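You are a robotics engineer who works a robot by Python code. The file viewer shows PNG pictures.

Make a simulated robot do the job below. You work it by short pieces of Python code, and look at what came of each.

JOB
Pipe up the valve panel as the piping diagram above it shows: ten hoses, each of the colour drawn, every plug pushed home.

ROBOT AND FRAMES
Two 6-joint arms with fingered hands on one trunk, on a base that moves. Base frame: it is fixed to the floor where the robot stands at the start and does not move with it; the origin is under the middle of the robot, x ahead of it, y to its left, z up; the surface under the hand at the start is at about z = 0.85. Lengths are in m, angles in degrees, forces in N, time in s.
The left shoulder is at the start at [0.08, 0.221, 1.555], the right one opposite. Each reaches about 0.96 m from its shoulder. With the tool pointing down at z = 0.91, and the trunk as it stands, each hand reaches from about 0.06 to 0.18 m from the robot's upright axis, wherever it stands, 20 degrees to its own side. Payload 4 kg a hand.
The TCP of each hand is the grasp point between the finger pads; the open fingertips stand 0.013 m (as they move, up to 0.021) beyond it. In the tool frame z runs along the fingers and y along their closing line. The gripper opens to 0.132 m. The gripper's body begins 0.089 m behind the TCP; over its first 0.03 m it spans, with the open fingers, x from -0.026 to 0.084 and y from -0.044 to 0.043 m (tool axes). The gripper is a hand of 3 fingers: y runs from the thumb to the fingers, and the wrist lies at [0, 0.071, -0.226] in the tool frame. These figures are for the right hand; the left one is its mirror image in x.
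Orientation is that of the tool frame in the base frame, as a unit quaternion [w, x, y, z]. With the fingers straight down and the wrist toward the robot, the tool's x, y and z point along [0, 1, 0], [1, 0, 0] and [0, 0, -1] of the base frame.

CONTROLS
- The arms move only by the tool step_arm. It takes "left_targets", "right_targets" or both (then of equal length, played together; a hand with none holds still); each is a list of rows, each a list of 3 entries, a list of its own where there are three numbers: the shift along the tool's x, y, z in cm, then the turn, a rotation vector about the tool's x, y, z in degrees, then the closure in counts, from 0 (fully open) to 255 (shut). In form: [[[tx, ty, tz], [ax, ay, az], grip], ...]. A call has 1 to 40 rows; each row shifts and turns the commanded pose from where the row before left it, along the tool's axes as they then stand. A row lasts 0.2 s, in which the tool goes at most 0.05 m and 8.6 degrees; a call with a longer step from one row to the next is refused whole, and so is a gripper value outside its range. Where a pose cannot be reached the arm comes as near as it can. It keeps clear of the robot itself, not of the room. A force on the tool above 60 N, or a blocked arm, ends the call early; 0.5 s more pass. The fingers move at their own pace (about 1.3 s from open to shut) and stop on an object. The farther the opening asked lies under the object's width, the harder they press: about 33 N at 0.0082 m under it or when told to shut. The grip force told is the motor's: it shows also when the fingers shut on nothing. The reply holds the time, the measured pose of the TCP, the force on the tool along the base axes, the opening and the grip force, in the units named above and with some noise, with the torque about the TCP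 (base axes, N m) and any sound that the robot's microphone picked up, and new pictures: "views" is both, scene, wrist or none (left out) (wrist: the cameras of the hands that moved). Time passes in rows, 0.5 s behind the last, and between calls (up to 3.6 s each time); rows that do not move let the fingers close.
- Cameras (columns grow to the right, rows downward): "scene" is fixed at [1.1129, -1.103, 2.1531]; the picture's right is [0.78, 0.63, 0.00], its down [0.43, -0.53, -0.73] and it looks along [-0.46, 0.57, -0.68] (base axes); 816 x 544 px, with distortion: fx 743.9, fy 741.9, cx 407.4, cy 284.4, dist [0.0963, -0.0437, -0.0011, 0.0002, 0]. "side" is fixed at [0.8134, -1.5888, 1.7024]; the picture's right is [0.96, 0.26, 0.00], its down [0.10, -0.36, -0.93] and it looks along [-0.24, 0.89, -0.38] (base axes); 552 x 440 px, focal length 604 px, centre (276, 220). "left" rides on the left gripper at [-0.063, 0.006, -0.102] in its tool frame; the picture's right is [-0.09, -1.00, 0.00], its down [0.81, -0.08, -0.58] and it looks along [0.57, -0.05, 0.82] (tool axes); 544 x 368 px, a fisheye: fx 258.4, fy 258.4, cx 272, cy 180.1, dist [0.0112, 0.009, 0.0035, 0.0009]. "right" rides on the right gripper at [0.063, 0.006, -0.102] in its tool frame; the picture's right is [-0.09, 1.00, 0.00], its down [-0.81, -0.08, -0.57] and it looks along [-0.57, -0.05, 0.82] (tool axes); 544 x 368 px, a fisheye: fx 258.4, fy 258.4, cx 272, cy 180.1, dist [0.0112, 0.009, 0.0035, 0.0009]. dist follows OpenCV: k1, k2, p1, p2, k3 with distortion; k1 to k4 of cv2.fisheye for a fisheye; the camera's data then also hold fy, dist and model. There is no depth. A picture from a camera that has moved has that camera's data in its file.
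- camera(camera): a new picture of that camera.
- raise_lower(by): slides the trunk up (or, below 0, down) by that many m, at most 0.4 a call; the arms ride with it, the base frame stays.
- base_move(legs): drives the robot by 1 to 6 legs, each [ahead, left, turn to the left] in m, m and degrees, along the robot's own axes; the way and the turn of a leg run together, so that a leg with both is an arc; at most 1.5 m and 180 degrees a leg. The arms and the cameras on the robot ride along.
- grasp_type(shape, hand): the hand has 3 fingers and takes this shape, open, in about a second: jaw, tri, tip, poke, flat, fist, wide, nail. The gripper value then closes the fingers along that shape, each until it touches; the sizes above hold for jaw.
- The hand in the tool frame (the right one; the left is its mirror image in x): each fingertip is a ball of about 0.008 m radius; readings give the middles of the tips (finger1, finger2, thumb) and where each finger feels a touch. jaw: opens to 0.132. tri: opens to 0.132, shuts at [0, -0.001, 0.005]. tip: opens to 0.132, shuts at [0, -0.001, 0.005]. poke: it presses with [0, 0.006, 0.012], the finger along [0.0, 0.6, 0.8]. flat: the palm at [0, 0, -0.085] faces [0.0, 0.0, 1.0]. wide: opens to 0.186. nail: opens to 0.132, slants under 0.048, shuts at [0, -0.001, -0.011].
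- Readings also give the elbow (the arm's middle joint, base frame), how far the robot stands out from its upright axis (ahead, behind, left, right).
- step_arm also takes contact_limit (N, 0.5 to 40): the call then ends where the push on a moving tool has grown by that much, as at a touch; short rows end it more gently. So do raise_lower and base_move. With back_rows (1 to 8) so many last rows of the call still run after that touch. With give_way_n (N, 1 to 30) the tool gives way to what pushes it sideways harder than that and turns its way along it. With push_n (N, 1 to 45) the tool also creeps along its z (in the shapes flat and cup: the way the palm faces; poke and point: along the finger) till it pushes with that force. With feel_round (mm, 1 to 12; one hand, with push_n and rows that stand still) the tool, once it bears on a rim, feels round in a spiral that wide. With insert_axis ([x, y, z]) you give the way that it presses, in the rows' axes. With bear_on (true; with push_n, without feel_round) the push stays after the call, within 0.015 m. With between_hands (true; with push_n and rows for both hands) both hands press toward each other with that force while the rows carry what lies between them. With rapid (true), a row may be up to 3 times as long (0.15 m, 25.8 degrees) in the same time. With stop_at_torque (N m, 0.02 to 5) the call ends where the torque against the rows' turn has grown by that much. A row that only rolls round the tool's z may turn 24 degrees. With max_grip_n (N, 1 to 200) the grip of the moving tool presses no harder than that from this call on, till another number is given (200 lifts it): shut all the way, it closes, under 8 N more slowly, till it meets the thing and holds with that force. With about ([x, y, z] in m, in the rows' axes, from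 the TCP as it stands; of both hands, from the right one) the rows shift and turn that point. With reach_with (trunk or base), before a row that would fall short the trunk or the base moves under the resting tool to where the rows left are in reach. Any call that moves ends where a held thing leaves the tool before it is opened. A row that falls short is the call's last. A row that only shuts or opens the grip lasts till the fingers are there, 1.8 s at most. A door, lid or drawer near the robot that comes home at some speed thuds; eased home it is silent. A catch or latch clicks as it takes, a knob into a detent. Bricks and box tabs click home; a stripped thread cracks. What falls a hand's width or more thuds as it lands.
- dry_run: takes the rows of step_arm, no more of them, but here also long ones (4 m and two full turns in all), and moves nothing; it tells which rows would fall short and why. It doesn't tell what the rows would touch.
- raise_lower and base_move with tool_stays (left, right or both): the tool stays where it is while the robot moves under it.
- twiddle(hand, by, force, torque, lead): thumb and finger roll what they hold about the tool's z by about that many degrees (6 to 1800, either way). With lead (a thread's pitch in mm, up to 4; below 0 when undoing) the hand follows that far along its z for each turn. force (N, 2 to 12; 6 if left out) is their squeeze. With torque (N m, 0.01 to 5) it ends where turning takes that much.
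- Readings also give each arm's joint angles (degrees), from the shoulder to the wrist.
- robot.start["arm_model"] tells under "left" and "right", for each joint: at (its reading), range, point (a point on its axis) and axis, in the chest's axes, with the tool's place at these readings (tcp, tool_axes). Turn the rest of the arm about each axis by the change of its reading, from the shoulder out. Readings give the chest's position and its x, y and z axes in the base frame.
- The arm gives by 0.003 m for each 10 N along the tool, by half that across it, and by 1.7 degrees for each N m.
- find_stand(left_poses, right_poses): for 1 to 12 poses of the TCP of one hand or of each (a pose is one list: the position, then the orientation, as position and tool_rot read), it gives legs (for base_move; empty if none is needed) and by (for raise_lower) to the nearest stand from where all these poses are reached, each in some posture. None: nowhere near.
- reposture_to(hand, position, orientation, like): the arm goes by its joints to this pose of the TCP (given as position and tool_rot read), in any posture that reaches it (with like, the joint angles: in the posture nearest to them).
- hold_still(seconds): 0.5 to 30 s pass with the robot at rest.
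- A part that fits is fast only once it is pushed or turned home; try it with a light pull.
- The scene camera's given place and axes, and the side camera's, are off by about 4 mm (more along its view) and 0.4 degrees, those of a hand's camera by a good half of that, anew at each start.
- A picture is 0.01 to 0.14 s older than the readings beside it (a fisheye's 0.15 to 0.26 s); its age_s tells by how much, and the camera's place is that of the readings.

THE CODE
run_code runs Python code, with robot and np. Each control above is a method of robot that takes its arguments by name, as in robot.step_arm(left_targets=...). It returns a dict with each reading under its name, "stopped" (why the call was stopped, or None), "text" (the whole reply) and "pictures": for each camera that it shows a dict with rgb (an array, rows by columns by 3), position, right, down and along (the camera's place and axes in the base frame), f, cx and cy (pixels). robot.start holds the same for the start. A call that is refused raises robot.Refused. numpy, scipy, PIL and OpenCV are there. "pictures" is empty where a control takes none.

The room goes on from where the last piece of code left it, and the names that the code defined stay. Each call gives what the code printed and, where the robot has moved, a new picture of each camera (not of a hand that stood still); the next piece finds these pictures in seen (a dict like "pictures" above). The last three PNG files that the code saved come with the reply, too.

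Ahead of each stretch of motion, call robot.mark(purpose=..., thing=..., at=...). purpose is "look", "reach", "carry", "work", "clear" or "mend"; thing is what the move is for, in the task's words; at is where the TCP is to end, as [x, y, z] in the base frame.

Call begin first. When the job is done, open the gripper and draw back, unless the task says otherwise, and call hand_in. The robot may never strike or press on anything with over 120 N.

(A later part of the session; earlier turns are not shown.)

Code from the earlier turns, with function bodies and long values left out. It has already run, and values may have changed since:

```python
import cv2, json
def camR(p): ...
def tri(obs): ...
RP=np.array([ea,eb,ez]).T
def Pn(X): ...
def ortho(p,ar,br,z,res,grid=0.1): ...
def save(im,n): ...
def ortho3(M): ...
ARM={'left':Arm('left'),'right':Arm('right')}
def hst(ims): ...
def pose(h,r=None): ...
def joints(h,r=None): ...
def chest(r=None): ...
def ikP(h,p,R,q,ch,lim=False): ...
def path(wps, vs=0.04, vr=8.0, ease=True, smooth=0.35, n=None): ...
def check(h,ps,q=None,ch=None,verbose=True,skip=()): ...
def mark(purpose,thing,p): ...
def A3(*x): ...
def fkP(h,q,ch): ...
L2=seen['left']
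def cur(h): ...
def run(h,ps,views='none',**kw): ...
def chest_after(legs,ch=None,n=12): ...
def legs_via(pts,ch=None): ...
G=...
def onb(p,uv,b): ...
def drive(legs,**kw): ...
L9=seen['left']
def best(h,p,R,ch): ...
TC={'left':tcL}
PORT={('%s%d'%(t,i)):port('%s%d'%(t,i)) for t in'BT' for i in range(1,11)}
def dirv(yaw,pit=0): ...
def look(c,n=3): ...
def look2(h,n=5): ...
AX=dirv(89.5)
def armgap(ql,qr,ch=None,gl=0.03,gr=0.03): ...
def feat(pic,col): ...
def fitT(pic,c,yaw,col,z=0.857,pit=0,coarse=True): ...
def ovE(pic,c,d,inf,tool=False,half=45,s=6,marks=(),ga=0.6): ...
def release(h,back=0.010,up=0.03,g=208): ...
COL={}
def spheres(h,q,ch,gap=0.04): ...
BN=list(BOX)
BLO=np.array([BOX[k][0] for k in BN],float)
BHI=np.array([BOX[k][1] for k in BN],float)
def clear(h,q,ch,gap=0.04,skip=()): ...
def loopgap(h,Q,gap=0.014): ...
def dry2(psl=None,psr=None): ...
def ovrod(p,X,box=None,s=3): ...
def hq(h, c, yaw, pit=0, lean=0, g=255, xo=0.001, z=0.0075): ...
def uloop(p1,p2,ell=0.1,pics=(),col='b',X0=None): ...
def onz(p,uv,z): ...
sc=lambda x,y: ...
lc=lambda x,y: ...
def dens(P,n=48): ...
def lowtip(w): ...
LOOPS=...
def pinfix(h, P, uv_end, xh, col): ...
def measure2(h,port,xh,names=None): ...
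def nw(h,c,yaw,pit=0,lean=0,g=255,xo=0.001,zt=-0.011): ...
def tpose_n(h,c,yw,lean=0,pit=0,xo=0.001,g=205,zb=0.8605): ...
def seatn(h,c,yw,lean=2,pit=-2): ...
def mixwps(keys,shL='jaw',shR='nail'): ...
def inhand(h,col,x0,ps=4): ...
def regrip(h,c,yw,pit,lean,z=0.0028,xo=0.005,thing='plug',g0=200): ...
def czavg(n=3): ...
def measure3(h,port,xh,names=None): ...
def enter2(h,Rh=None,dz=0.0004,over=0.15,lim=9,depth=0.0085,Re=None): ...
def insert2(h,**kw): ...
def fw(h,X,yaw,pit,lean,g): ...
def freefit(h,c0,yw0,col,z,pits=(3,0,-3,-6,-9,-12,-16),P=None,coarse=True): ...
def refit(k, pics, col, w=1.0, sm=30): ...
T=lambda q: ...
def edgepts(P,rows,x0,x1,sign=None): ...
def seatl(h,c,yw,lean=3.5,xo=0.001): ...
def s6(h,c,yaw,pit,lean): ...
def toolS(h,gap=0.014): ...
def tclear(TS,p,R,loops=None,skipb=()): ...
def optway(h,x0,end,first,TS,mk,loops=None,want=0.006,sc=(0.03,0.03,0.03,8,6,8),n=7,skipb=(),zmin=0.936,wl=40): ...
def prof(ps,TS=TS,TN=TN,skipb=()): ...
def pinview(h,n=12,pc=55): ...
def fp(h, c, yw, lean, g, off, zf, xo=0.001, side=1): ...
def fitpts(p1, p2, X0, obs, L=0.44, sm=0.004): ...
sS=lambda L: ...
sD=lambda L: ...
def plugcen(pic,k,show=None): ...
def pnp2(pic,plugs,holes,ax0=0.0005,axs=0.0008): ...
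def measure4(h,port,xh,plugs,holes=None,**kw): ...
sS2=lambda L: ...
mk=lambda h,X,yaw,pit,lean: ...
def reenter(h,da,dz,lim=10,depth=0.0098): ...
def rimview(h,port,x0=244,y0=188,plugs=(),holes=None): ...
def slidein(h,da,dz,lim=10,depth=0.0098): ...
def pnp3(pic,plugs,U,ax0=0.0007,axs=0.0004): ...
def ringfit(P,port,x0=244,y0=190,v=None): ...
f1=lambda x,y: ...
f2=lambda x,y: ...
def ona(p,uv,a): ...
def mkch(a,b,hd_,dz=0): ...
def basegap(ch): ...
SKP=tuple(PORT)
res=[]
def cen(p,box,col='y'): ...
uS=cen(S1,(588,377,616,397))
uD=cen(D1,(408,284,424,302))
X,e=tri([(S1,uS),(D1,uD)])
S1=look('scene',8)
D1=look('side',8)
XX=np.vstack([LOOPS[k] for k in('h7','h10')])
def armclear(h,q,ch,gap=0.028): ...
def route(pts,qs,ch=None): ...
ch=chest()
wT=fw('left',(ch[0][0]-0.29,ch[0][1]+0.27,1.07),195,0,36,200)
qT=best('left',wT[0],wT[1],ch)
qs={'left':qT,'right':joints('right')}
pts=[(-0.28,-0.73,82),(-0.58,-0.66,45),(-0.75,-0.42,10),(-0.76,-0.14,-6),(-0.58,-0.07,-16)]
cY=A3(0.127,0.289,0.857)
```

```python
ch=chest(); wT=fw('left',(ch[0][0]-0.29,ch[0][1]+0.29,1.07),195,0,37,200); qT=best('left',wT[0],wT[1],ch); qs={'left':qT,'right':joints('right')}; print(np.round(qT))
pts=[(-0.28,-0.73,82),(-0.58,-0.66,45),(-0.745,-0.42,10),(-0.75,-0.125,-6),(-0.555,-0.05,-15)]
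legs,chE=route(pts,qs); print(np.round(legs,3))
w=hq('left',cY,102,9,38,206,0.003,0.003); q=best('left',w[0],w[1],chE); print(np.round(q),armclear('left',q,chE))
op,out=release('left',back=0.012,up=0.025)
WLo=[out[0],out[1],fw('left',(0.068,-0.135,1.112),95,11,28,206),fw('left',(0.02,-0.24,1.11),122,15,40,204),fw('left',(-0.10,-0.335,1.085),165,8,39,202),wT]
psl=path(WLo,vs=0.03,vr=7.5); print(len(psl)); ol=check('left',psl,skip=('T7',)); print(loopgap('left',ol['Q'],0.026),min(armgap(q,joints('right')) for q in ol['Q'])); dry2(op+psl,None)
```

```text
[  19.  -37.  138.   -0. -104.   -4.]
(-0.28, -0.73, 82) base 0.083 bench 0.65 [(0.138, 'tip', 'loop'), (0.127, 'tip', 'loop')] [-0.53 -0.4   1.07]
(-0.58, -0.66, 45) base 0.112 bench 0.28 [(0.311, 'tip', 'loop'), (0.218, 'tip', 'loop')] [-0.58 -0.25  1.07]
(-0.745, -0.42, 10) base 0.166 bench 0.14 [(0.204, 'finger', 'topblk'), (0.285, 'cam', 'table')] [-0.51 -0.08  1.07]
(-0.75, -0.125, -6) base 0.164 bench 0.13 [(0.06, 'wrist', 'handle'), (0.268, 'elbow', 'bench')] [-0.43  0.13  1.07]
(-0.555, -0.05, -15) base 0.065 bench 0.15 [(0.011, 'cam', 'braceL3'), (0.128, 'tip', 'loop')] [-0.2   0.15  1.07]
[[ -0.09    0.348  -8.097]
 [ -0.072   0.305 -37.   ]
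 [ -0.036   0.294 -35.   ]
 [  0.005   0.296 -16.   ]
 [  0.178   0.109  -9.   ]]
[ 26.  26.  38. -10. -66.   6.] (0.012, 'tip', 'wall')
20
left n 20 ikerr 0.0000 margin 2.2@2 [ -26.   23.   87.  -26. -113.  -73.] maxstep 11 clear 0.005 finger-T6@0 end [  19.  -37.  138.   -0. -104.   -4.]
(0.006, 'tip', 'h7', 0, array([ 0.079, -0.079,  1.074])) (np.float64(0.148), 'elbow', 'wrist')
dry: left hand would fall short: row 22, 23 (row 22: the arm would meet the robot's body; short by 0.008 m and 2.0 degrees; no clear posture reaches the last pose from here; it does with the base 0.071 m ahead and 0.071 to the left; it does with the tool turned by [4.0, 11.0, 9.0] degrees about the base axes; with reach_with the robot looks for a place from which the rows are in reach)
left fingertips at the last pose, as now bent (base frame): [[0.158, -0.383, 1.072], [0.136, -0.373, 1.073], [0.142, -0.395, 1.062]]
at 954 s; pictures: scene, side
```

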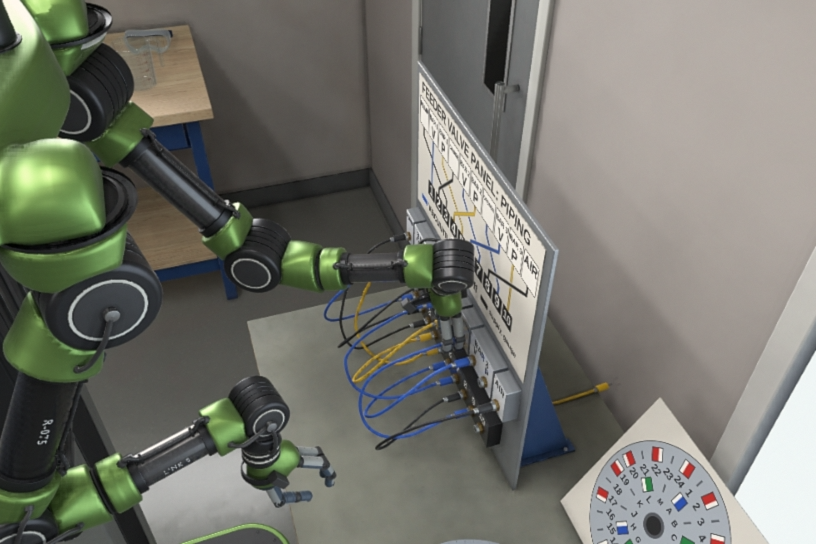

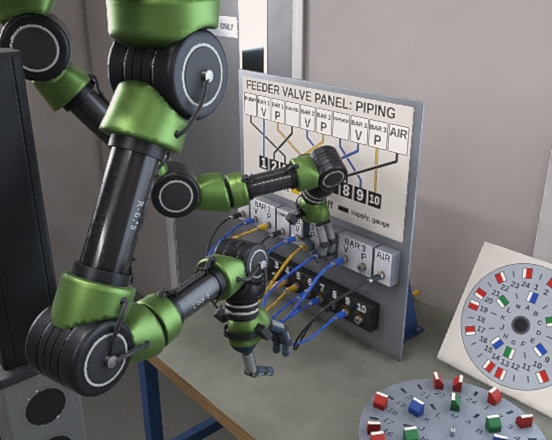

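```python
wT=fw('left',(ch[0][0]-0.245,ch[0][1]+0.315,1.09),178,4,39,200); qT=best('left',wT[0],wT[1],ch); qs={'left':qT,'right':joints('right')}; print(np.round(qT))
for fin in ([(-0.77,-0.11,0),(-0.555,-0.055,-9)],[(-0.77,-0.09,2),(-0.56,-0.06,-6)],[(-0.77,-0.10,2),(-0.545,-0.07,-5)]):
    pts=[(-0.28,-0.73,82),(-0.58,-0.66,45),(-0.765,-0.42,12)]+fin
    legs,chE=route(pts,qs)
    w=hq('left',cY,102,9,38,206,0.003,0.003); q=best('left',w[0],w[1],chE); print(None if q is None else (np.round(q),armclear('left',q,chE)))
WLo=[out[0],out[1],fw('left',(0.068,-0.135,1.112),95,11,28,206),fw('left',(0.02,-0.24,1.11),122,15,40,204),fw('left',(-0.085,-0.32,1.095),158,9,40,202),wT]
psl=path(WLo,vs=0.03,vr=7.5); print(len(psl)); ol=check('left',psl,skip=('T7',)); dry2(op+psl,None)
```

```text
[   4.  -36.  140.   -4. -106.   -7.]
(-0.28, -0.73, 82) base 0.083 bench 0.65 [(0.126, 'tip', 'loop'), (0.127, 'tip', 'loop')] [-0.48 -0.38  1.09]
(-0.58, -0.66, 45) base 0.112 bench 0.28 [(0.274, 'tip', 'loop'), (0.218, 'tip', 'loop')] [-0.53 -0.26  1.09]
(-0.765, -0.42, 12) base 0.167 bench 0.11 [(0.212, 'finger', 'topblk'), (0.284, 'cam', 'table')] [-0.51 -0.12  1.09]
(-0.77, -0.11, 0) base 0.167 bench 0.11 [(0.059, 'wrist', 'handle'), (0.244, 'finger', 'loop')] [-0.45  0.13  1.09]
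(-0.555, -0.055, -9) base 0.065 bench 0.15 [(0.021, 'cam', 'braceL3'), (0.098, 'tip', 'loop')] [-0.2   0.14  1.09]
(array([ 18.,  33.,  25., -10., -60.,   8.]), (0.012, 'tip', 'wall'))
(-0.28, -0.73, 82) base 0.083 bench 0.65 [(0.126, 'tip', 'loop'), (0.127, 'tip', 'loop')] [-0.48 -0.38  1.09]
(-0.58, -0.66, 45) base 0.112 bench 0.28 [(0.274, 'tip', 'loop'), (0.218, 'tip', 'loop')] [-0.53 -0.26  1.09]
(-0.765, -0.42, 12) base 0.167 bench 0.11 [(0.212, 'finger', 'topblk'), (0.284, 'cam', 'table')] [-0.51 -0.12  1.09]
(-0.77, -0.09, 2) base 0.143 bench 0.11 [(0.033, 'wrist', 'handle'), (0.224, 'finger', 'loop')] [-0.46  0.17  1.09]
(-0.56, -0.06, -6) base 0.070 bench 0.14 [(0.027, 'wrist', 'handle'), (0.089, 'tip', 'loop')] [-0.22  0.15  1.09]
None
(-0.28, -0.73, 82) base 0.083 bench 0.65 [(0.126, 'tip', 'loop'), (0.127, 'tip', 'loop')] [-0.48 -0.38  1.09]
(-0.58, -0.66, 45) base 0.112 bench 0.28 [(0.274, 'tip', 'loop'), (0.218, 'tip', 'loop')] [-0.53 -0.26  1.09]
(-0.765, -0.42, 12) base 0.167 bench 0.11 [(0.212, 'finger', 'topblk'), (0.284, 'cam', 'table')] [-0.51 -0.12  1.09]
(-0.77, -0.1, 2) base 0.153 bench 0.11 [(0.043, 'wrist', 'handle'), (0.229, 'finger', 'loop')] [-0.46  0.16  1.09]
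(-0.545, -0.07, -5) base 0.066 bench 0.15 [(0.023, 'cam', 'braceL3'), (0.075, 'tip', 'loop')] [-0.21  0.15  1.09]
(array([ 15.,  39.,  13., -11., -55.,   9.]), (0.012, 'tip', 'wall'))
18
left n 18 ikerr 0.0000 margin 2.2@2 [ -26.   23.   87.  -26. -113.  -73.] maxstep 11 clear 0.005 finger-T6@0 end [   4.  -36.  140.   -4. -106.   -7.]
dry: every row is in reach
at 954 s; pictures: scene, side
```

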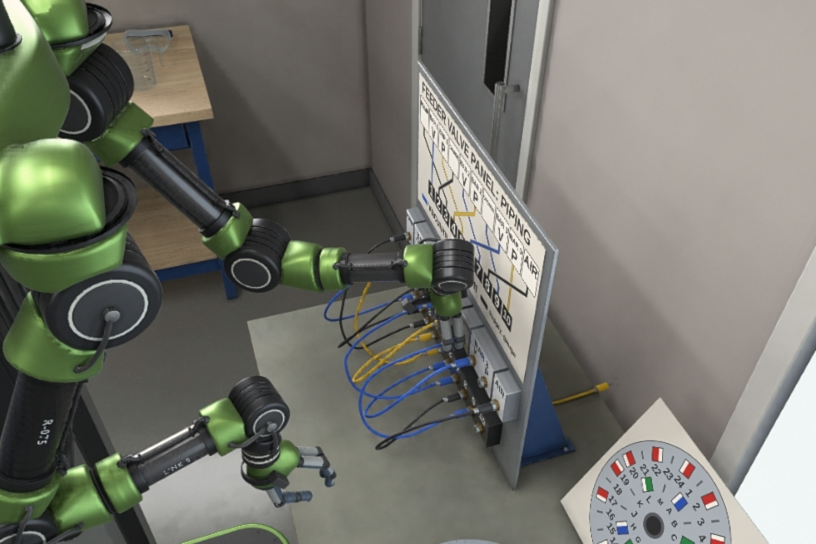

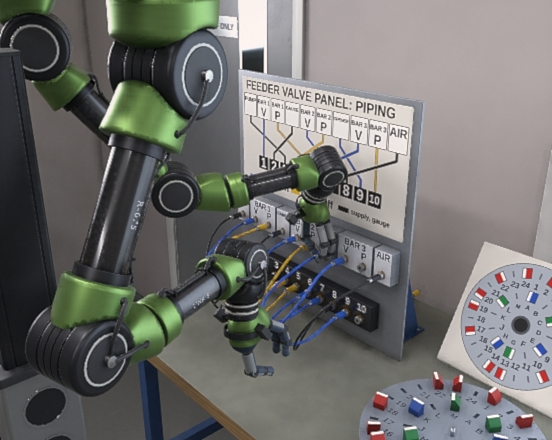

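```python
mark('clear','blue hose, plug in OPENER',psl[-1][0]); r=run('left',op+psl,max_grip_n=13); print(r['stopped'])
if not r['stopped']:
    qs={'left':joints('left'),'right':joints('right')}
    pts=[(-0.28,-0.735,82),(-0.58,-0.66,45),(-0.76,-0.42,12),(-0.765,-0.125,0)]
    legs,chE=route(pts,qs)
    mark('reach','yellow hose behind the panel',fkP('left',qs['left'],chE)[0]); r=drive(legs); ch=chest(); print(r['stopped'],ch[0],np.degrees(np.arctan2(ch[1][1,0],ch[1][0,0])),pose('left')[0],pose('right')[0],r['stands out'])
```

```text
None
(-0.28, -0.735, 82) base 0.086 bench 0.65 [(0.129, 'tip', 'loop'), (0.129, 'tip', 'loop')] [-0.48 -0.39  1.09]
(-0.58, -0.66, 45) base 0.116 bench 0.28 [(0.276, 'tip', 'loop'), (0.222, 'tip', 'loop')] [-0.53 -0.27  1.09]
(-0.76, -0.42, 12) base 0.167 bench 0.12 [(0.21, 'finger', 'topblk'), (0.283, 'cam', 'table')] [-0.5  -0.12  1.09]
(-0.765, -0.125, 0) base 0.182 bench 0.12 [(0.075, 'wrist', 'handle'), (0.247, 'finger', 'loop')] [-0.45  0.12  1.09]
None [-0.7548 -0.1324  1.5846] -0.4419810372817378 [-0.4369  0.1099  1.0897] [-0.4679 -0.3287  1.0193] [0.351, 0.29, 0.293, 0.336]
at 968 s; pictures: scene, right, left, side
```

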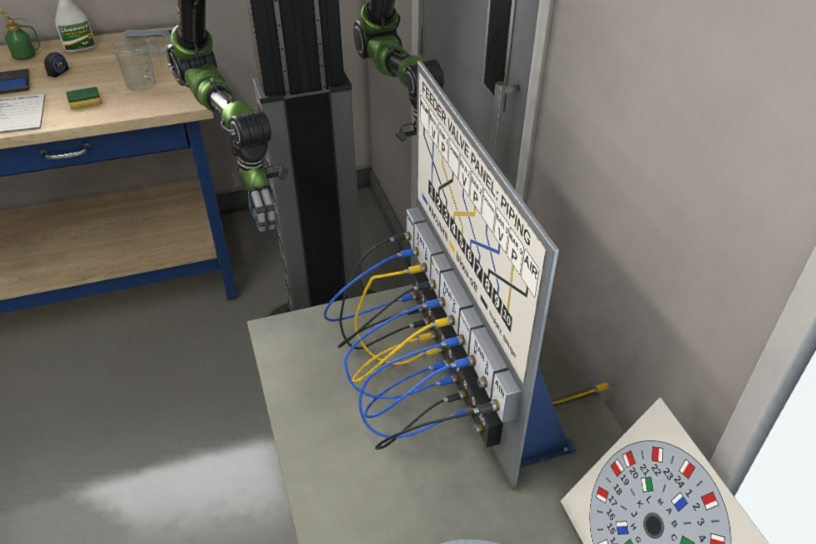

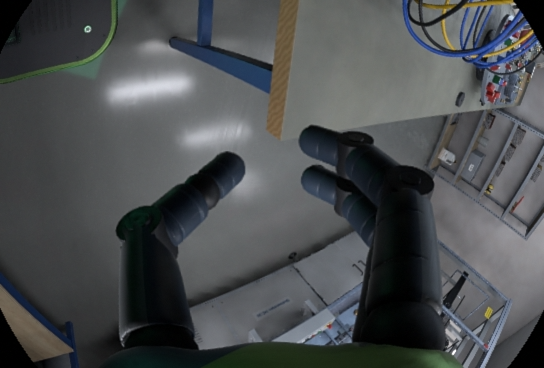

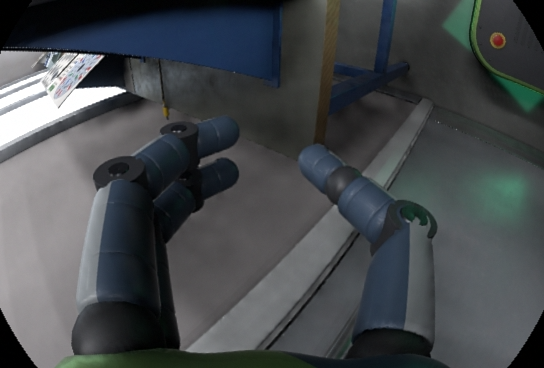

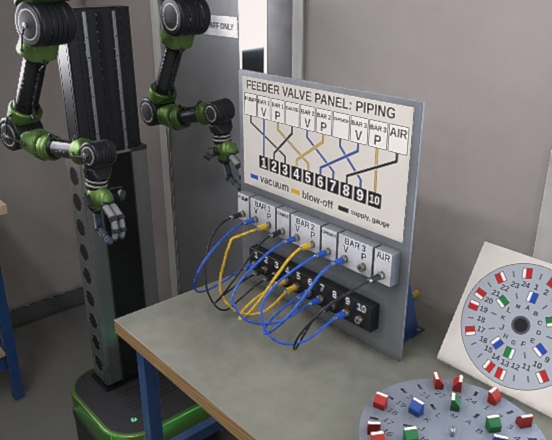

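```python
PA=look2('left',12)
save(hst([G(ortho(PA,(-0.42,0.3),(-0.05,0.4),0.852,0.0008,0.1),0.55),G(ortho(PA,(-0.9,0.1),(-0.2,0.5),0.0,0.00125,0.1),0.55)]),'a.png'); save(cv2.resize(G(PA['rgb'],0.55),None,fx=3,fy=3,interpolation=cv2.INTER_CUBIC),'b.png'); print(Pn(PA['position']))
qs={'left':joints('left'),'right':joints('right')}
for fin in ([(-0.54,-0.045,-12)],[(-0.66,-0.075,-4),(-0.54,-0.047,-12)]):
    legs,chE=route(fin,qs); w=hq('left',cY,102,9,38,206,0.003,0.003); q=best('left',w[0],w[1],chE); print(None if q is None else (np.round(q),armclear('left',q,chE)))
```

```text
[-0.5019  0.0436  1.1685]
(-0.54, -0.045, -12) base 0.051 bench 0.16 [(0.006, 'cam', 'braceL3'), (0.095, 'tip', 'loop')] [-0.18  0.13  1.09]
(array([ 21.,  23.,  41., -10., -68.,   7.]), (0.012, 'tip', 'wall'))
(-0.66, -0.075, -4) base 0.120 bench 0.15 [(0.051, 'wrist', 'handle'), (0.155, 'finger', 'loop')] [-0.33  0.15  1.09]
(-0.54, -0.047, -12) base 0.053 bench 0.24 [(0.005, 'cam', 'braceL3'), (0.096, 'tip', 'loop')] [-0.18  0.13  1.09]
(array([ 22.,  24.,  41., -10., -68.,   6.]), (0.012, 'tip', 'wall'))
at 968 s; pictures: a.png, b.png
```

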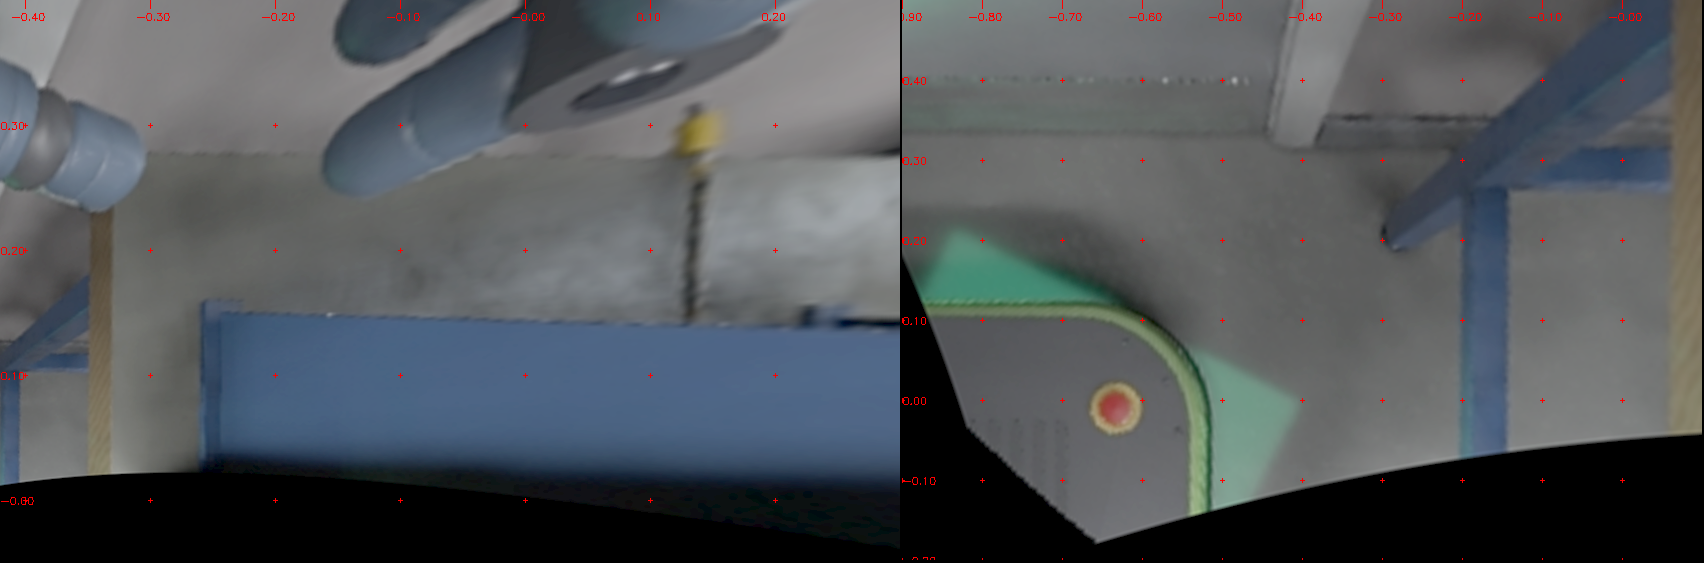

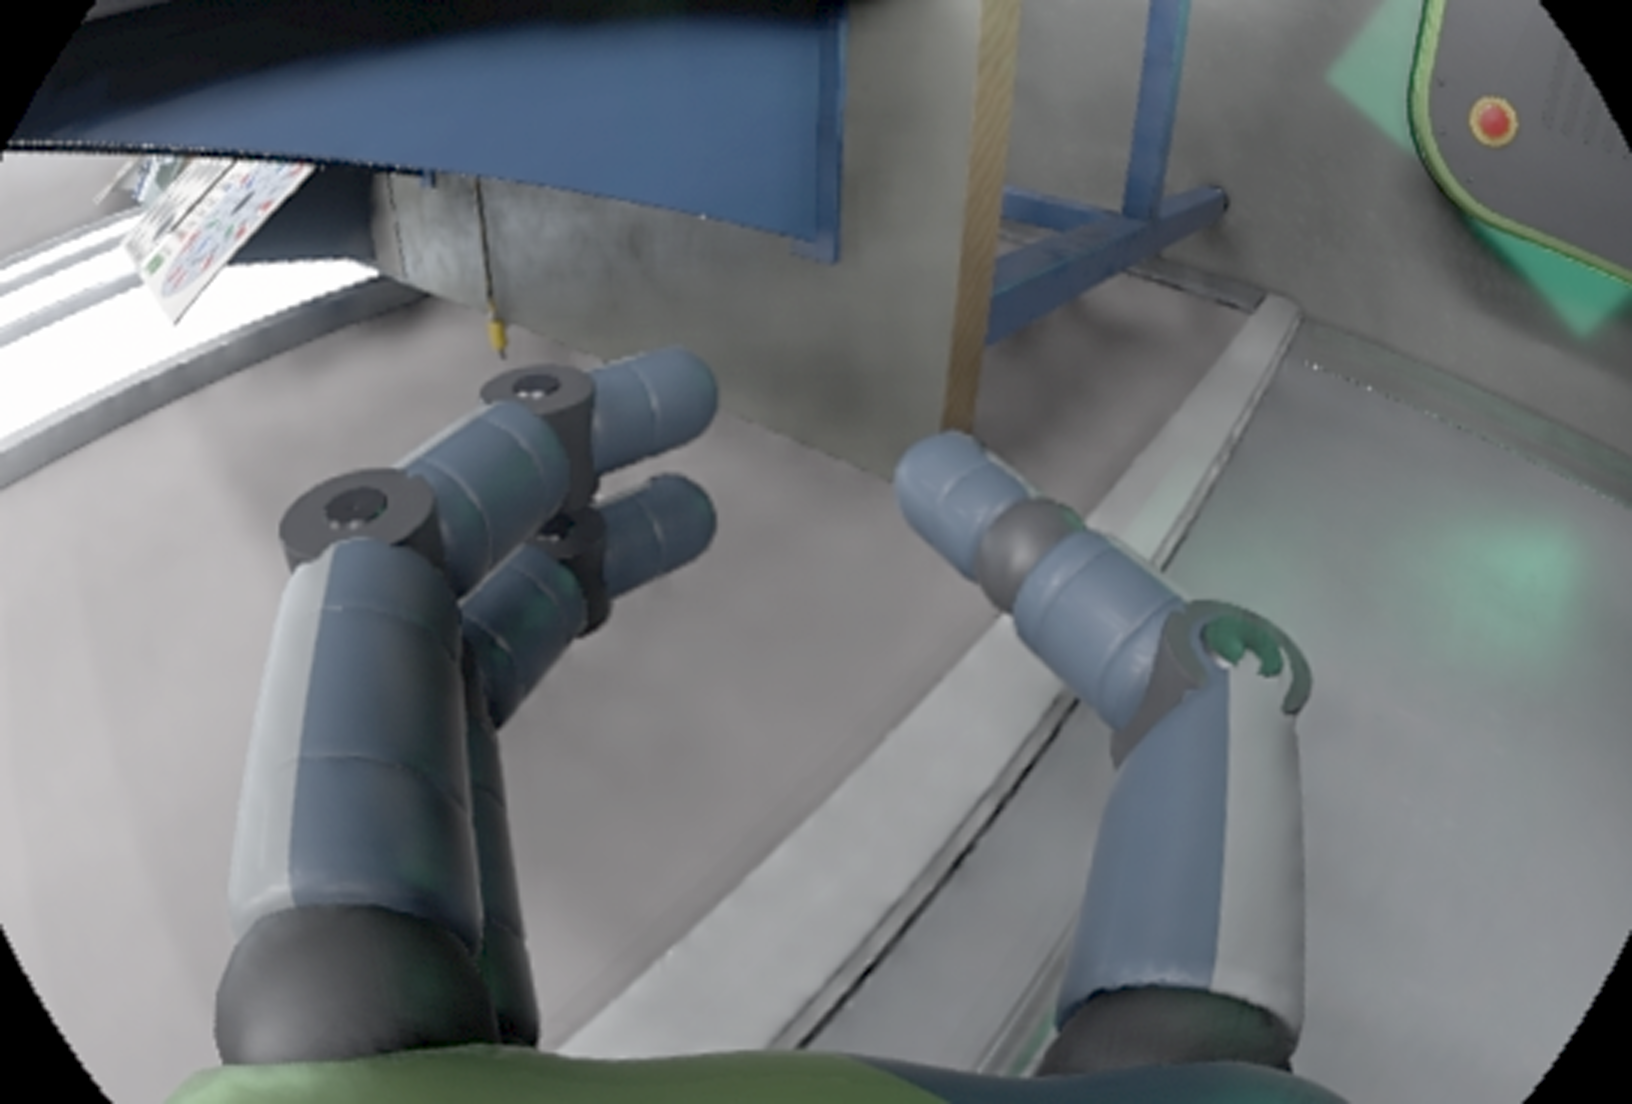

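```python
S1=look('scene',6)
J=onb(S1,np.array([330+660/3.5,308/3.5]),0.335); print(J, [ (b,np.round(onb(S1,np.array([330+592/3.5,320/3.5]),b),3)) for b in(0.26,0.275,0.29)])
i=BN.index('wall'); BLO[i][1]=0.327
i=BN.index('braceL3'); BHI[i][1]=0.09; BHI[i][2]=1.1
if 'braceL4' not in BN:
    BN.append('braceL4'); BLO=np.vstack([BLO,[-0.245,0,0.85]]); BHI=np.vstack([BHI,[-0.232,0.062,1.15]]); BN.append('braceL5'); BLO=np.vstack([BLO,[-0.245,0,0.85]]); BHI=np.vstack([BHI,[-0.232,0.044,1.26]])
i=BN.index('braceL2'); BHI[i][1]=0.135
for fin in ([(-0.66,-0.075,-4),(-0.54,-0.047,-12)],[(-0.66,-0.072,-3),(-0.54,-0.042,-10)]):
    legs,chE=route(fin,qs)
    wh=hq('left',cY+A3(-0.03,-0.012,0.04),100,9,38,200,0.003,0.003); p0,R0=fkP('left',qs['left'],chE)
    WP=[(p0,R0,200),fw('left',(-0.09,0.185,1.04),85,6,39,200),fw('left',(0.03,0.245,0.95),95,8,38,200),wh]
    ps=path(WP,vs=0.03); q=qs['left']; o=[]
    for p,R,g in ps: q,e=ikP('left',p,R,q,chE); o.append(armclear('left',q,chE))
    print(o,np.round(q))
```

```text
[-0.4993  0.335   1.2518] [(0.26, array([-0.451,  0.26 ,  1.281])), (0.275, array([-0.481,  0.275,  1.263])), (0.29, array([-0.512,  0.29 ,  1.244]))]
(-0.66, -0.075, -4) base 0.120 bench 0.15 [(0.051, 'wrist', 'handle'), (0.155, 'finger', 'loop')] [-0.33  0.15  1.09]
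(-0.54, -0.047, -12) base 0.053 bench 0.24 [(0.004, 'cam', 'braceL4'), (0.096, 'tip', 'loop')] [-0.18  0.13  1.09]
[(-0.001, 'cam', 'braceL4'), (0.001, 'cam', 'braceL4'), (0.006, 'elbow', 'handle'), (0.005, 'elbow', 'handle'), (0.006, 'elbow', 'handle'), (0.007, 'elbow', 'handle'), (0.006, 'elbow', 'handle'), (0.005, 'elbow', 'handle'), (0.009, 'elbow', 'handle'), (0.02, 'elbow', 'handle'), (0.026, 'shoulder', 'doorframe'), (0.026, 'shoulder', 'doorframe'), (0.026, 'shoulder', 'doorframe'), (0.026, 'shoulder', 'doorframe'), (0.026, 'shoulder', 'doorframe')] [ 21.  13.  65.  -9. -80.   3.]
(-0.66, -0.072, -3) base 0.120 bench 0.15 [(0.044, 'wrist', 'handle'), (0.147, 'finger', 'loop')] [-0.33  0.16  1.09]
(-0.54, -0.042, -10) base 0.047 bench 0.24 [(0.014, 'cam', 'braceL4'), (0.084, 'tip', 'loop')] [-0.19  0.14  1.09]
[(0.01, 'cam', 'braceL4'), (0.009, 'elbow', 'handle'), (-0.001, 'elbow', 'handle'), (-0.007, 'elbow', 'handle'), (-0.007, 'elbow', 'handle'), (-0.006, 'elbow', 'handle'), (-0.006, 'elbow', 'handle'), (-0.006, 'elbow', 'handle'), (0.0, 'elbow', 'handle'), (0.013, 'elbow', 'handle'), (0.017, 'shoulder', 'doorframe'), (0.017, 'shoulder', 'doorframe'), (0.017, 'shoulder', 'doorframe'), (0.017, 'shoulder', 'doorframe'), (0.017, 'shoulder', 'doorframe')] [ 18.  14.  63.  -9. -80.   4.]
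at 968 s; pictures: none, as the robot has not moved
```

```python
i=BN.index('handle'); BLO[i][1]=0.264; BHI[i][2]=1.29; i=BN.index('doorframe'); BLO[i][1]=0.312
legs,chE=route([(-0.66,-0.072,-3.5),(-0.542,-0.045,-10.5)],qs)
mark('reach','yellow hose behind the panel',fkP('left',qs['left'],chE)[0]); r=drive(legs); ch=chest(); print(r['stopped'],ch[0],np.degrees(np.arctan2(ch[1][1,0],ch[1][0,0])),pose('left')[0],pose('right')[0],basegap(ch),armclear('left',joints('left'),ch))
PA=look2('left',12); save(hst([G(ortho(PA,(-0.3,0.3),(-0.02,0.36),0.854,0.0006,0.05),0.55)]),'a.png')
```

```text
(-0.66, -0.072, -3.5) base 0.118 bench 0.15 [(0.062, 'wrist', 'handle'), (0.15, 'finger', 'loop')] [-0.33  0.15  1.09]
(-0.542, -0.045, -10.5) base 0.051 bench 0.24 [(0.011, 'cam', 'braceL4'), (0.089, 'tip', 'loop')] [-0.19  0.14  1.09]
None [-0.5434 -0.0428  1.5849] -10.579177150496395 [-0.1852  0.1364  1.0908] [-0.2939 -0.2889  1.0196] 0.05 (0.012, 'cam', 'braceL4')
at 971 s; pictures: scene, right, left, side, a.png
```

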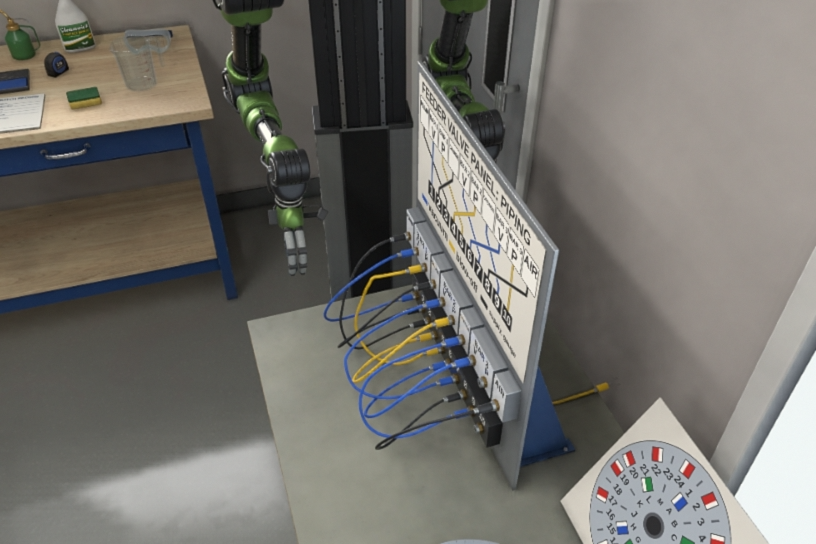

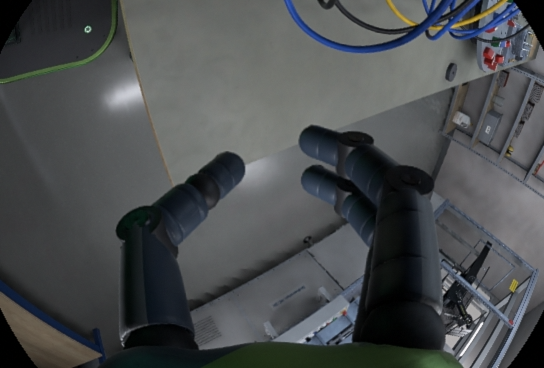

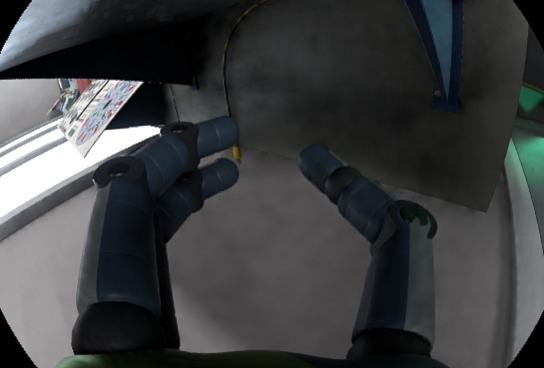

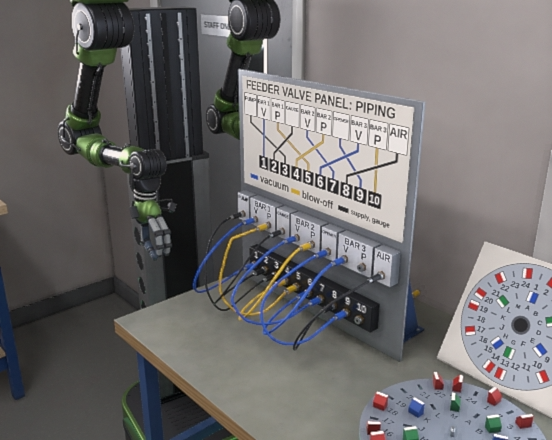

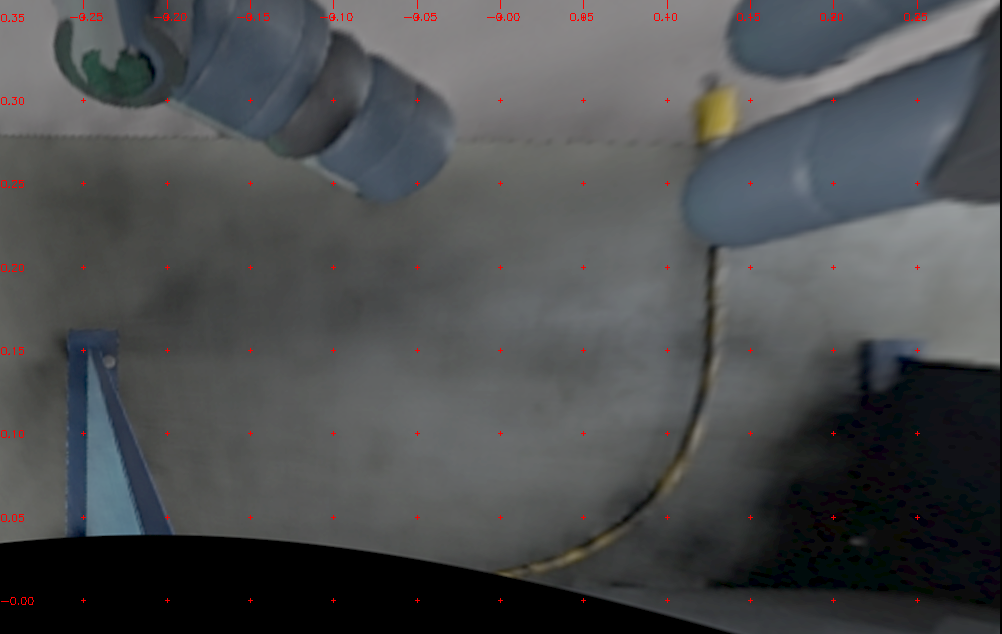

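```python
COL['left']='y'; cY=A3(0.127,0.290,0.856)
wg=hq('left',cY,98,9,37,200,0.004,0.003); wh=(wg[0]-wg[1][:,2]*0.03-A3(0,0.003,0),wg[1],200)
WP=[cur('left'),fw('left',(-0.11,0.172,1.06),80,6,39,200),fw('left',(0.02,0.238,0.965),92,8,38,200),wh]
ps=path(WP,vs=0.028); o=check('left',ps,skip=SKP); print([armclear('left',q,chest()) for q in o['Q'][::2]])
q=best('left',wg[0],wg[1],chest()); print(np.round(q),armclear('left',q,chest()))
if o['clear']>0.008 and dry2(ps+[wg],None):
    mark('reach','yellow hose, far plug',wh[0]); r=run('left',ps); print(r['stopped'],np.round(np.array(r['left_contact_force'])@RP,1))
    PA=look2('left',16); save(cv2.resize(G(PA['rgb'],0.55),None,fx=2.5,fy=2.5,interpolation=cv2.INTER_CUBIC),'b.png')
```

```text
left n 16 ikerr 0.0000 margin 7.9@0 [   4.  -34.  139.   -4. -105.   -7.] maxstep 9 clear 0.005 cam-braceL4@0 end [ 19.  18.  54.  -9. -76.   2.]
[(0.006, 'cam', 'braceL4'), (0.012, 'elbow', 'handle'), (0.011, 'elbow', 'handle'), (0.012, 'elbow', 'handle'), (0.015, 'elbow', 'handle'), (0.036, 'shoulder', 'doorframe'), (0.036, 'shoulder', 'doorframe'), (0.028, 'wrist', 'wall')]
[ 20.  26.  37. -10. -67.   3.] (0.017, 'wrist', 'wall')
at 971 s; pictures: none, as the robot has not moved
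```

```python
WP=[cur('left'),fw('left',(-0.145,0.172,1.085),80,5,39,200),fw('left',(0.01,0.236,0.975),92,8,38,200),wh]
ps=path(WP,vs=0.028); o=check('left',ps,skip=SKP); print([armclear('left',q,chest()) for q in o['Q'][::2]])
if o['clear']>0.008 and dry2(ps+[wg],None):
    mark('reach','yellow hose, far plug',wh[0]); r=run('left',ps); print(r['stopped'],np.round(np.array(r['left_contact_force'])@RP,1))
    PA=look2('left',16); save(cv2.resize(G(PA['rgb'],0.55),None,fx=2.5,fy=2.5,interpolation=cv2.INTER_CUBIC),'b.png')
```

```text
left n 17 ikerr 0.0000 margin 7.4@0 [   5.  -34.  140.   -4. -106.   -8.] maxstep 9 clear 0.009 cam-braceL4@0 end [ 19.  18.  54.  -9. -76.   2.]
[(0.009, 'cam', 'braceL4'), (0.021, 'elbow', 'handle'), (0.015, 'elbow', 'handle'), (0.013, 'elbow', 'handle'), (0.012, 'elbow', 'handle'), (0.028, 'elbow', 'handle'), (0.036, 'shoulder', 'doorframe'), (0.032, 'wrist', 'wall'), (0.027, 'wrist', 'wall')]
dry: every row is in reach
None [-0.4 -0.6  0.8]
at 976 s; pictures: scene, left, side, b.png
```

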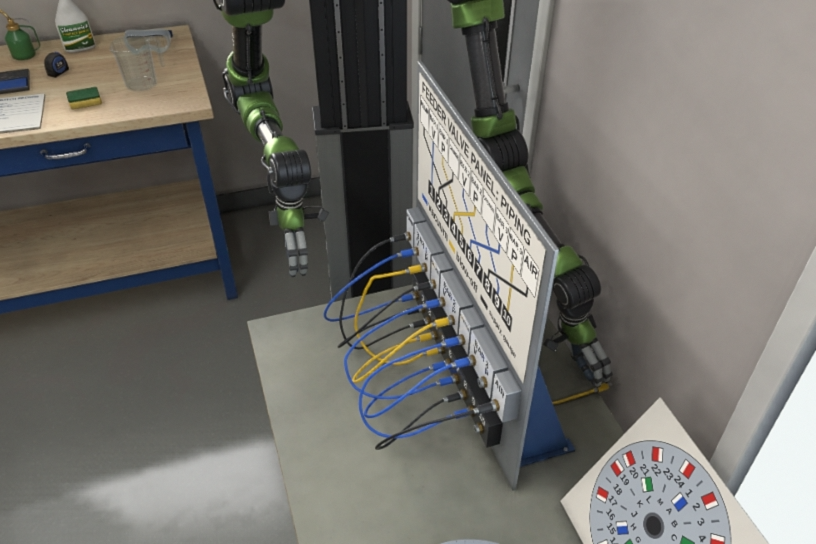

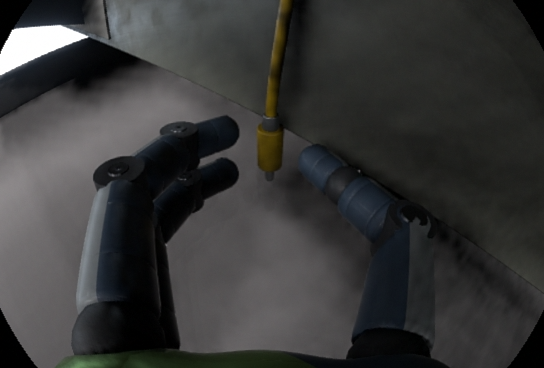

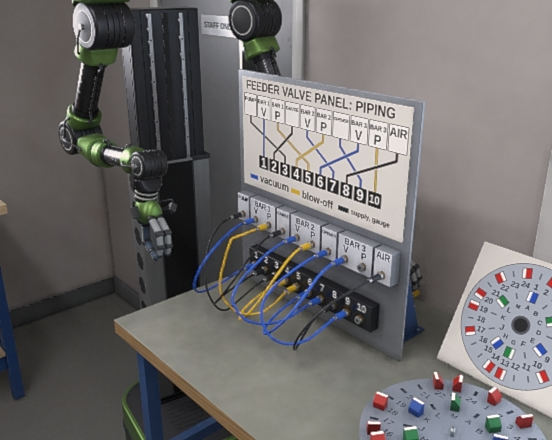

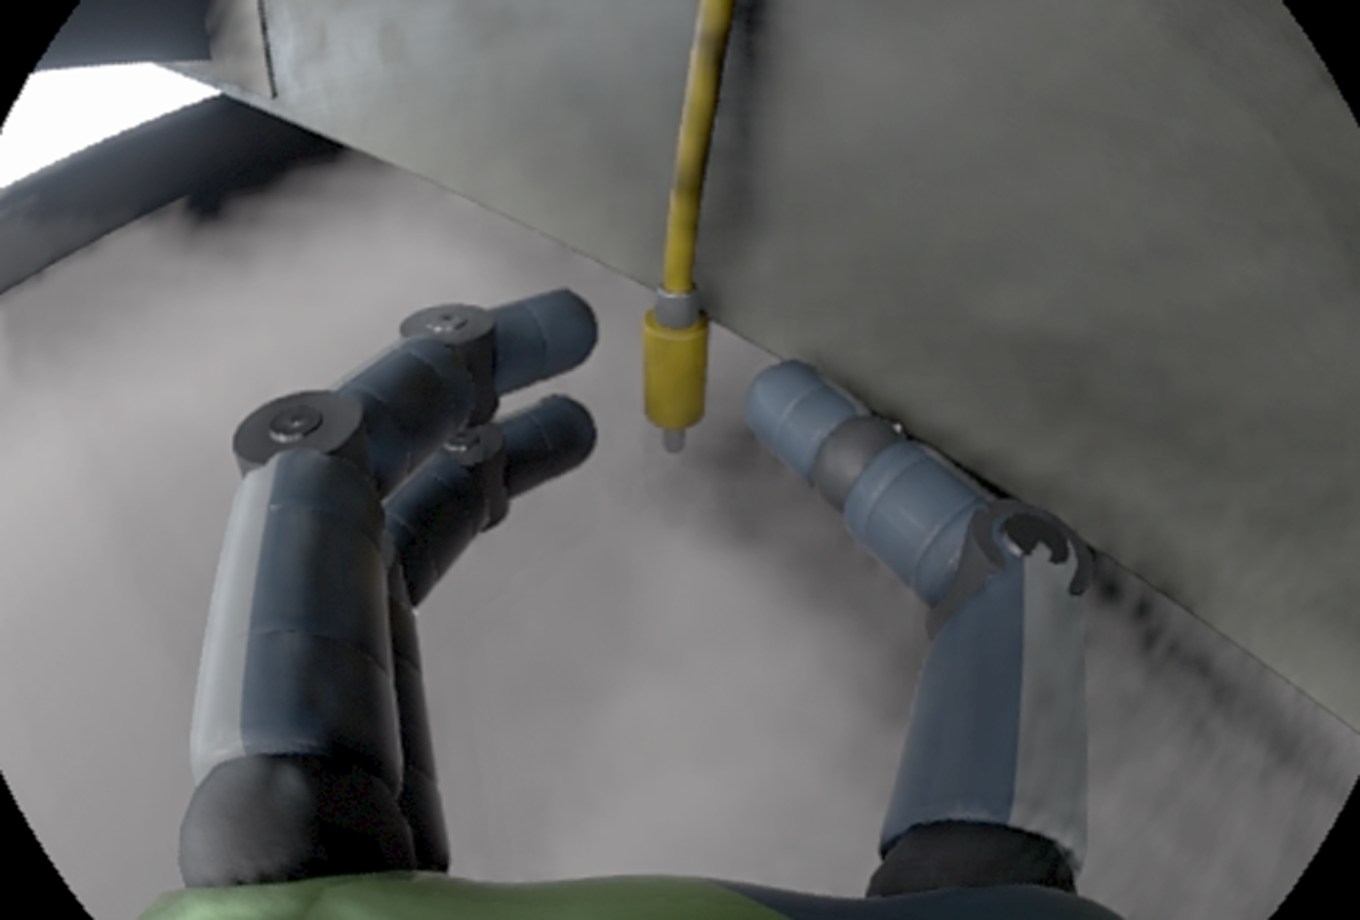

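```python
for z in (0.851,0.854,0.857):
    c_,y_,p_,im=freefit('left',A3(0.127,0.291,z),95,'y',z,pits=(3,0,-3,-6,-9,-12),P=PA)
    if z==0.854: imk=im
print('edge',[np.round(onz(PA,np.array([(x+.5)/2.5-.5,(y+.5)/2.5-.5]),0.85),4) for x,y in((400,171),(600,262),(770,351),(1250,652))])
save(hst([G(imk,0.7),G(ortho(PA,(0.07,0.18),(0.22,0.33),0.850,0.0002,0.02),0.6)]),'a.png')
S1=look('scene',10); save(cv2.resize(G(S1['rgb'],0.7)[320:420,540:640],None,fx=9,fy=9,interpolation=cv2.INTER_CUBIC),'b.png')
```

```text
[(3, 0.26, np.float64(0.6)), (0, 0.33, np.float64(0.83)), (-3, 0.57, np.float64(1.02)), (-6, 0.78, np.float64(1.2)), (-9, 0.91, np.float64(1.27)), (-12, 0.55, np.float64(0.79))]
left plug [0.1292 0.2952 0.851 ] yaw 98.9 pit 3 bloom 0.6 tool [10.6 -1.2 35.6]
[(3, 0.25, np.float64(0.16)), (0, 0.25, np.float64(0.4)), (-3, 0.51, np.float64(0.61)), (-6, 0.75, np.float64(0.79)), (-9, 0.89, np.float64(0.84)), (-12, 0.61, np.float64(0.56))]
left plug [0.1273 0.2922 0.854 ] yaw 98.6 pit 3 bloom 0.16 tool [ 8.4 -1.  31.5]
[(3, 0.29, np.float64(-0.32)), (0, 0.19, np.float64(-0.07)), (-3, 0.45, np.float64(0.17)), (-6, 0.71, np.float64(0.38)), (-9, 0.9, np.float64(0.43)), (-12, 0.58, np.float64(0.27))]
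left plug [0.1254 0.289  0.857 ] yaw 96.9 pit 0 bloom -0.07 tool [ 5.9 -0.8 27.3]
edge [array([0.2456, 0.278 , 0.85  ]), array([0.1554, 0.2773, 0.85  ]), array([0.1065, 0.2776, 0.85  ]), array([-0.0157,  0.2787,  0.85  ])]
at 976 s; pictures: a.png, b.png
```

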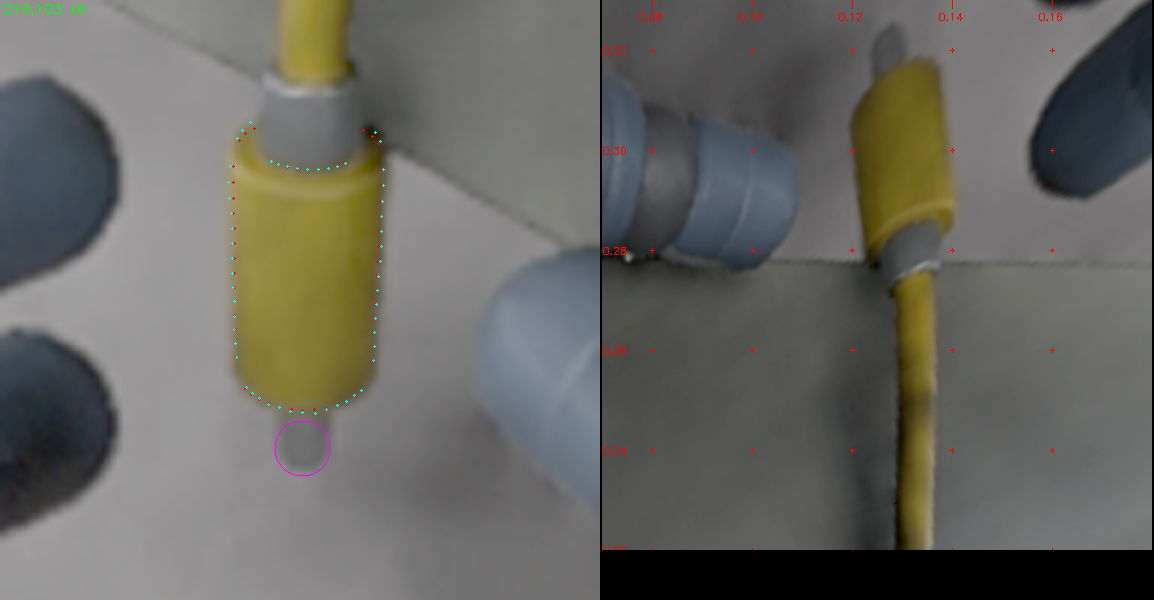

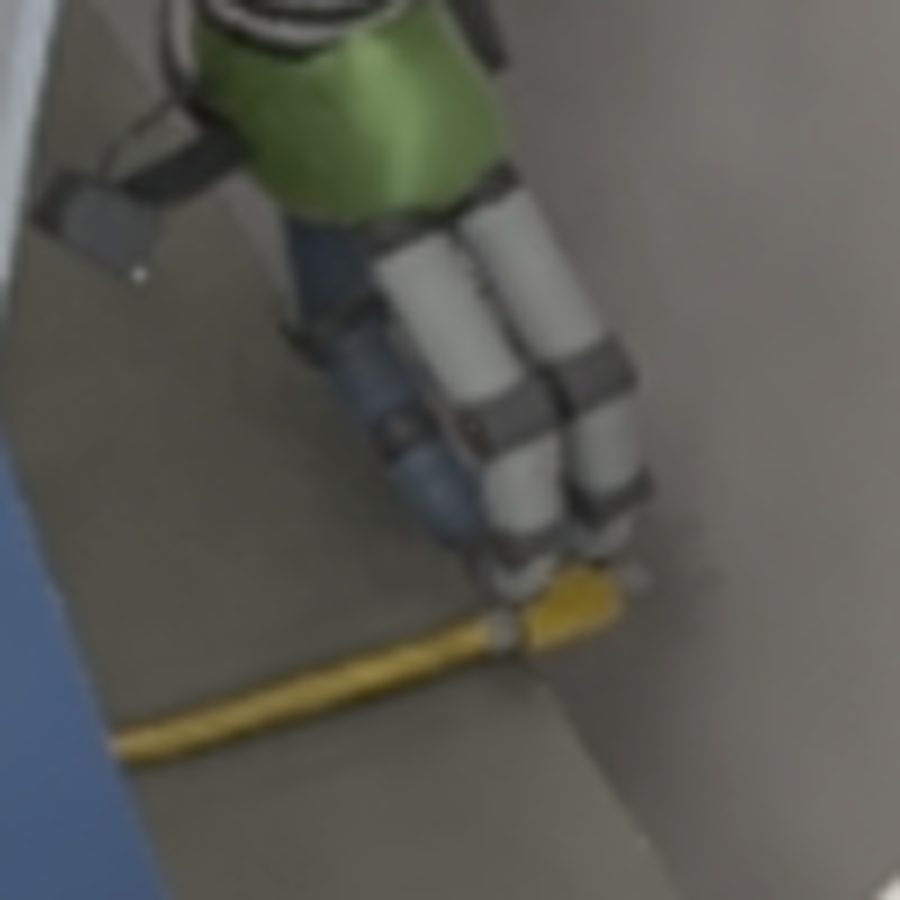

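```python
print([k for k in L2 if k!='rgb'])
Lc2=dict(L2)
if 'tcp' not in Lc2:
    Rt=ortho3(camR(L2).T@camR(TC['left'])); Lc2['tcp']=(Pn(L2['position']-Rt@TC['left']['position']),RP.T@Rt); Lc2['name']='left'
c0_=onz(Lc2,np.array([270,153.]),0.857); print(c0_)
try:
    ims=[]
    for pt in(0,):
        c_,y_,inf=fitT(Lc2,c0_,180,'y',z=0.857,pit=pt); print(c_,y_,inf['bloom'],inf['rms'],np.linalg.norm(Pn(Lc2['position'])-c_)); ims.append(G(ovE(Lc2,c_,dirv(y_,pt),inf,half=50,s=6),0.7))
    save(hst(ims),'a.png')
except Exception as e_: print('err',e_)
print(np.linalg.norm(Pn(PA['position'])-A3(0.127,0.292,0.854)))
```

```text
['position', 'right', 'down', 'along', 'f', 'cx', 'cy', 'fy', 'dist', 'model', 'age_s']
[-0.1995  0.2069  0.857 ]
[-0.1986  0.2057  0.857 ] 178.45815278058777 0.75 0.35 0.1255475395984188
0.15198712414708365
at 976 s; pictures: a.png
```

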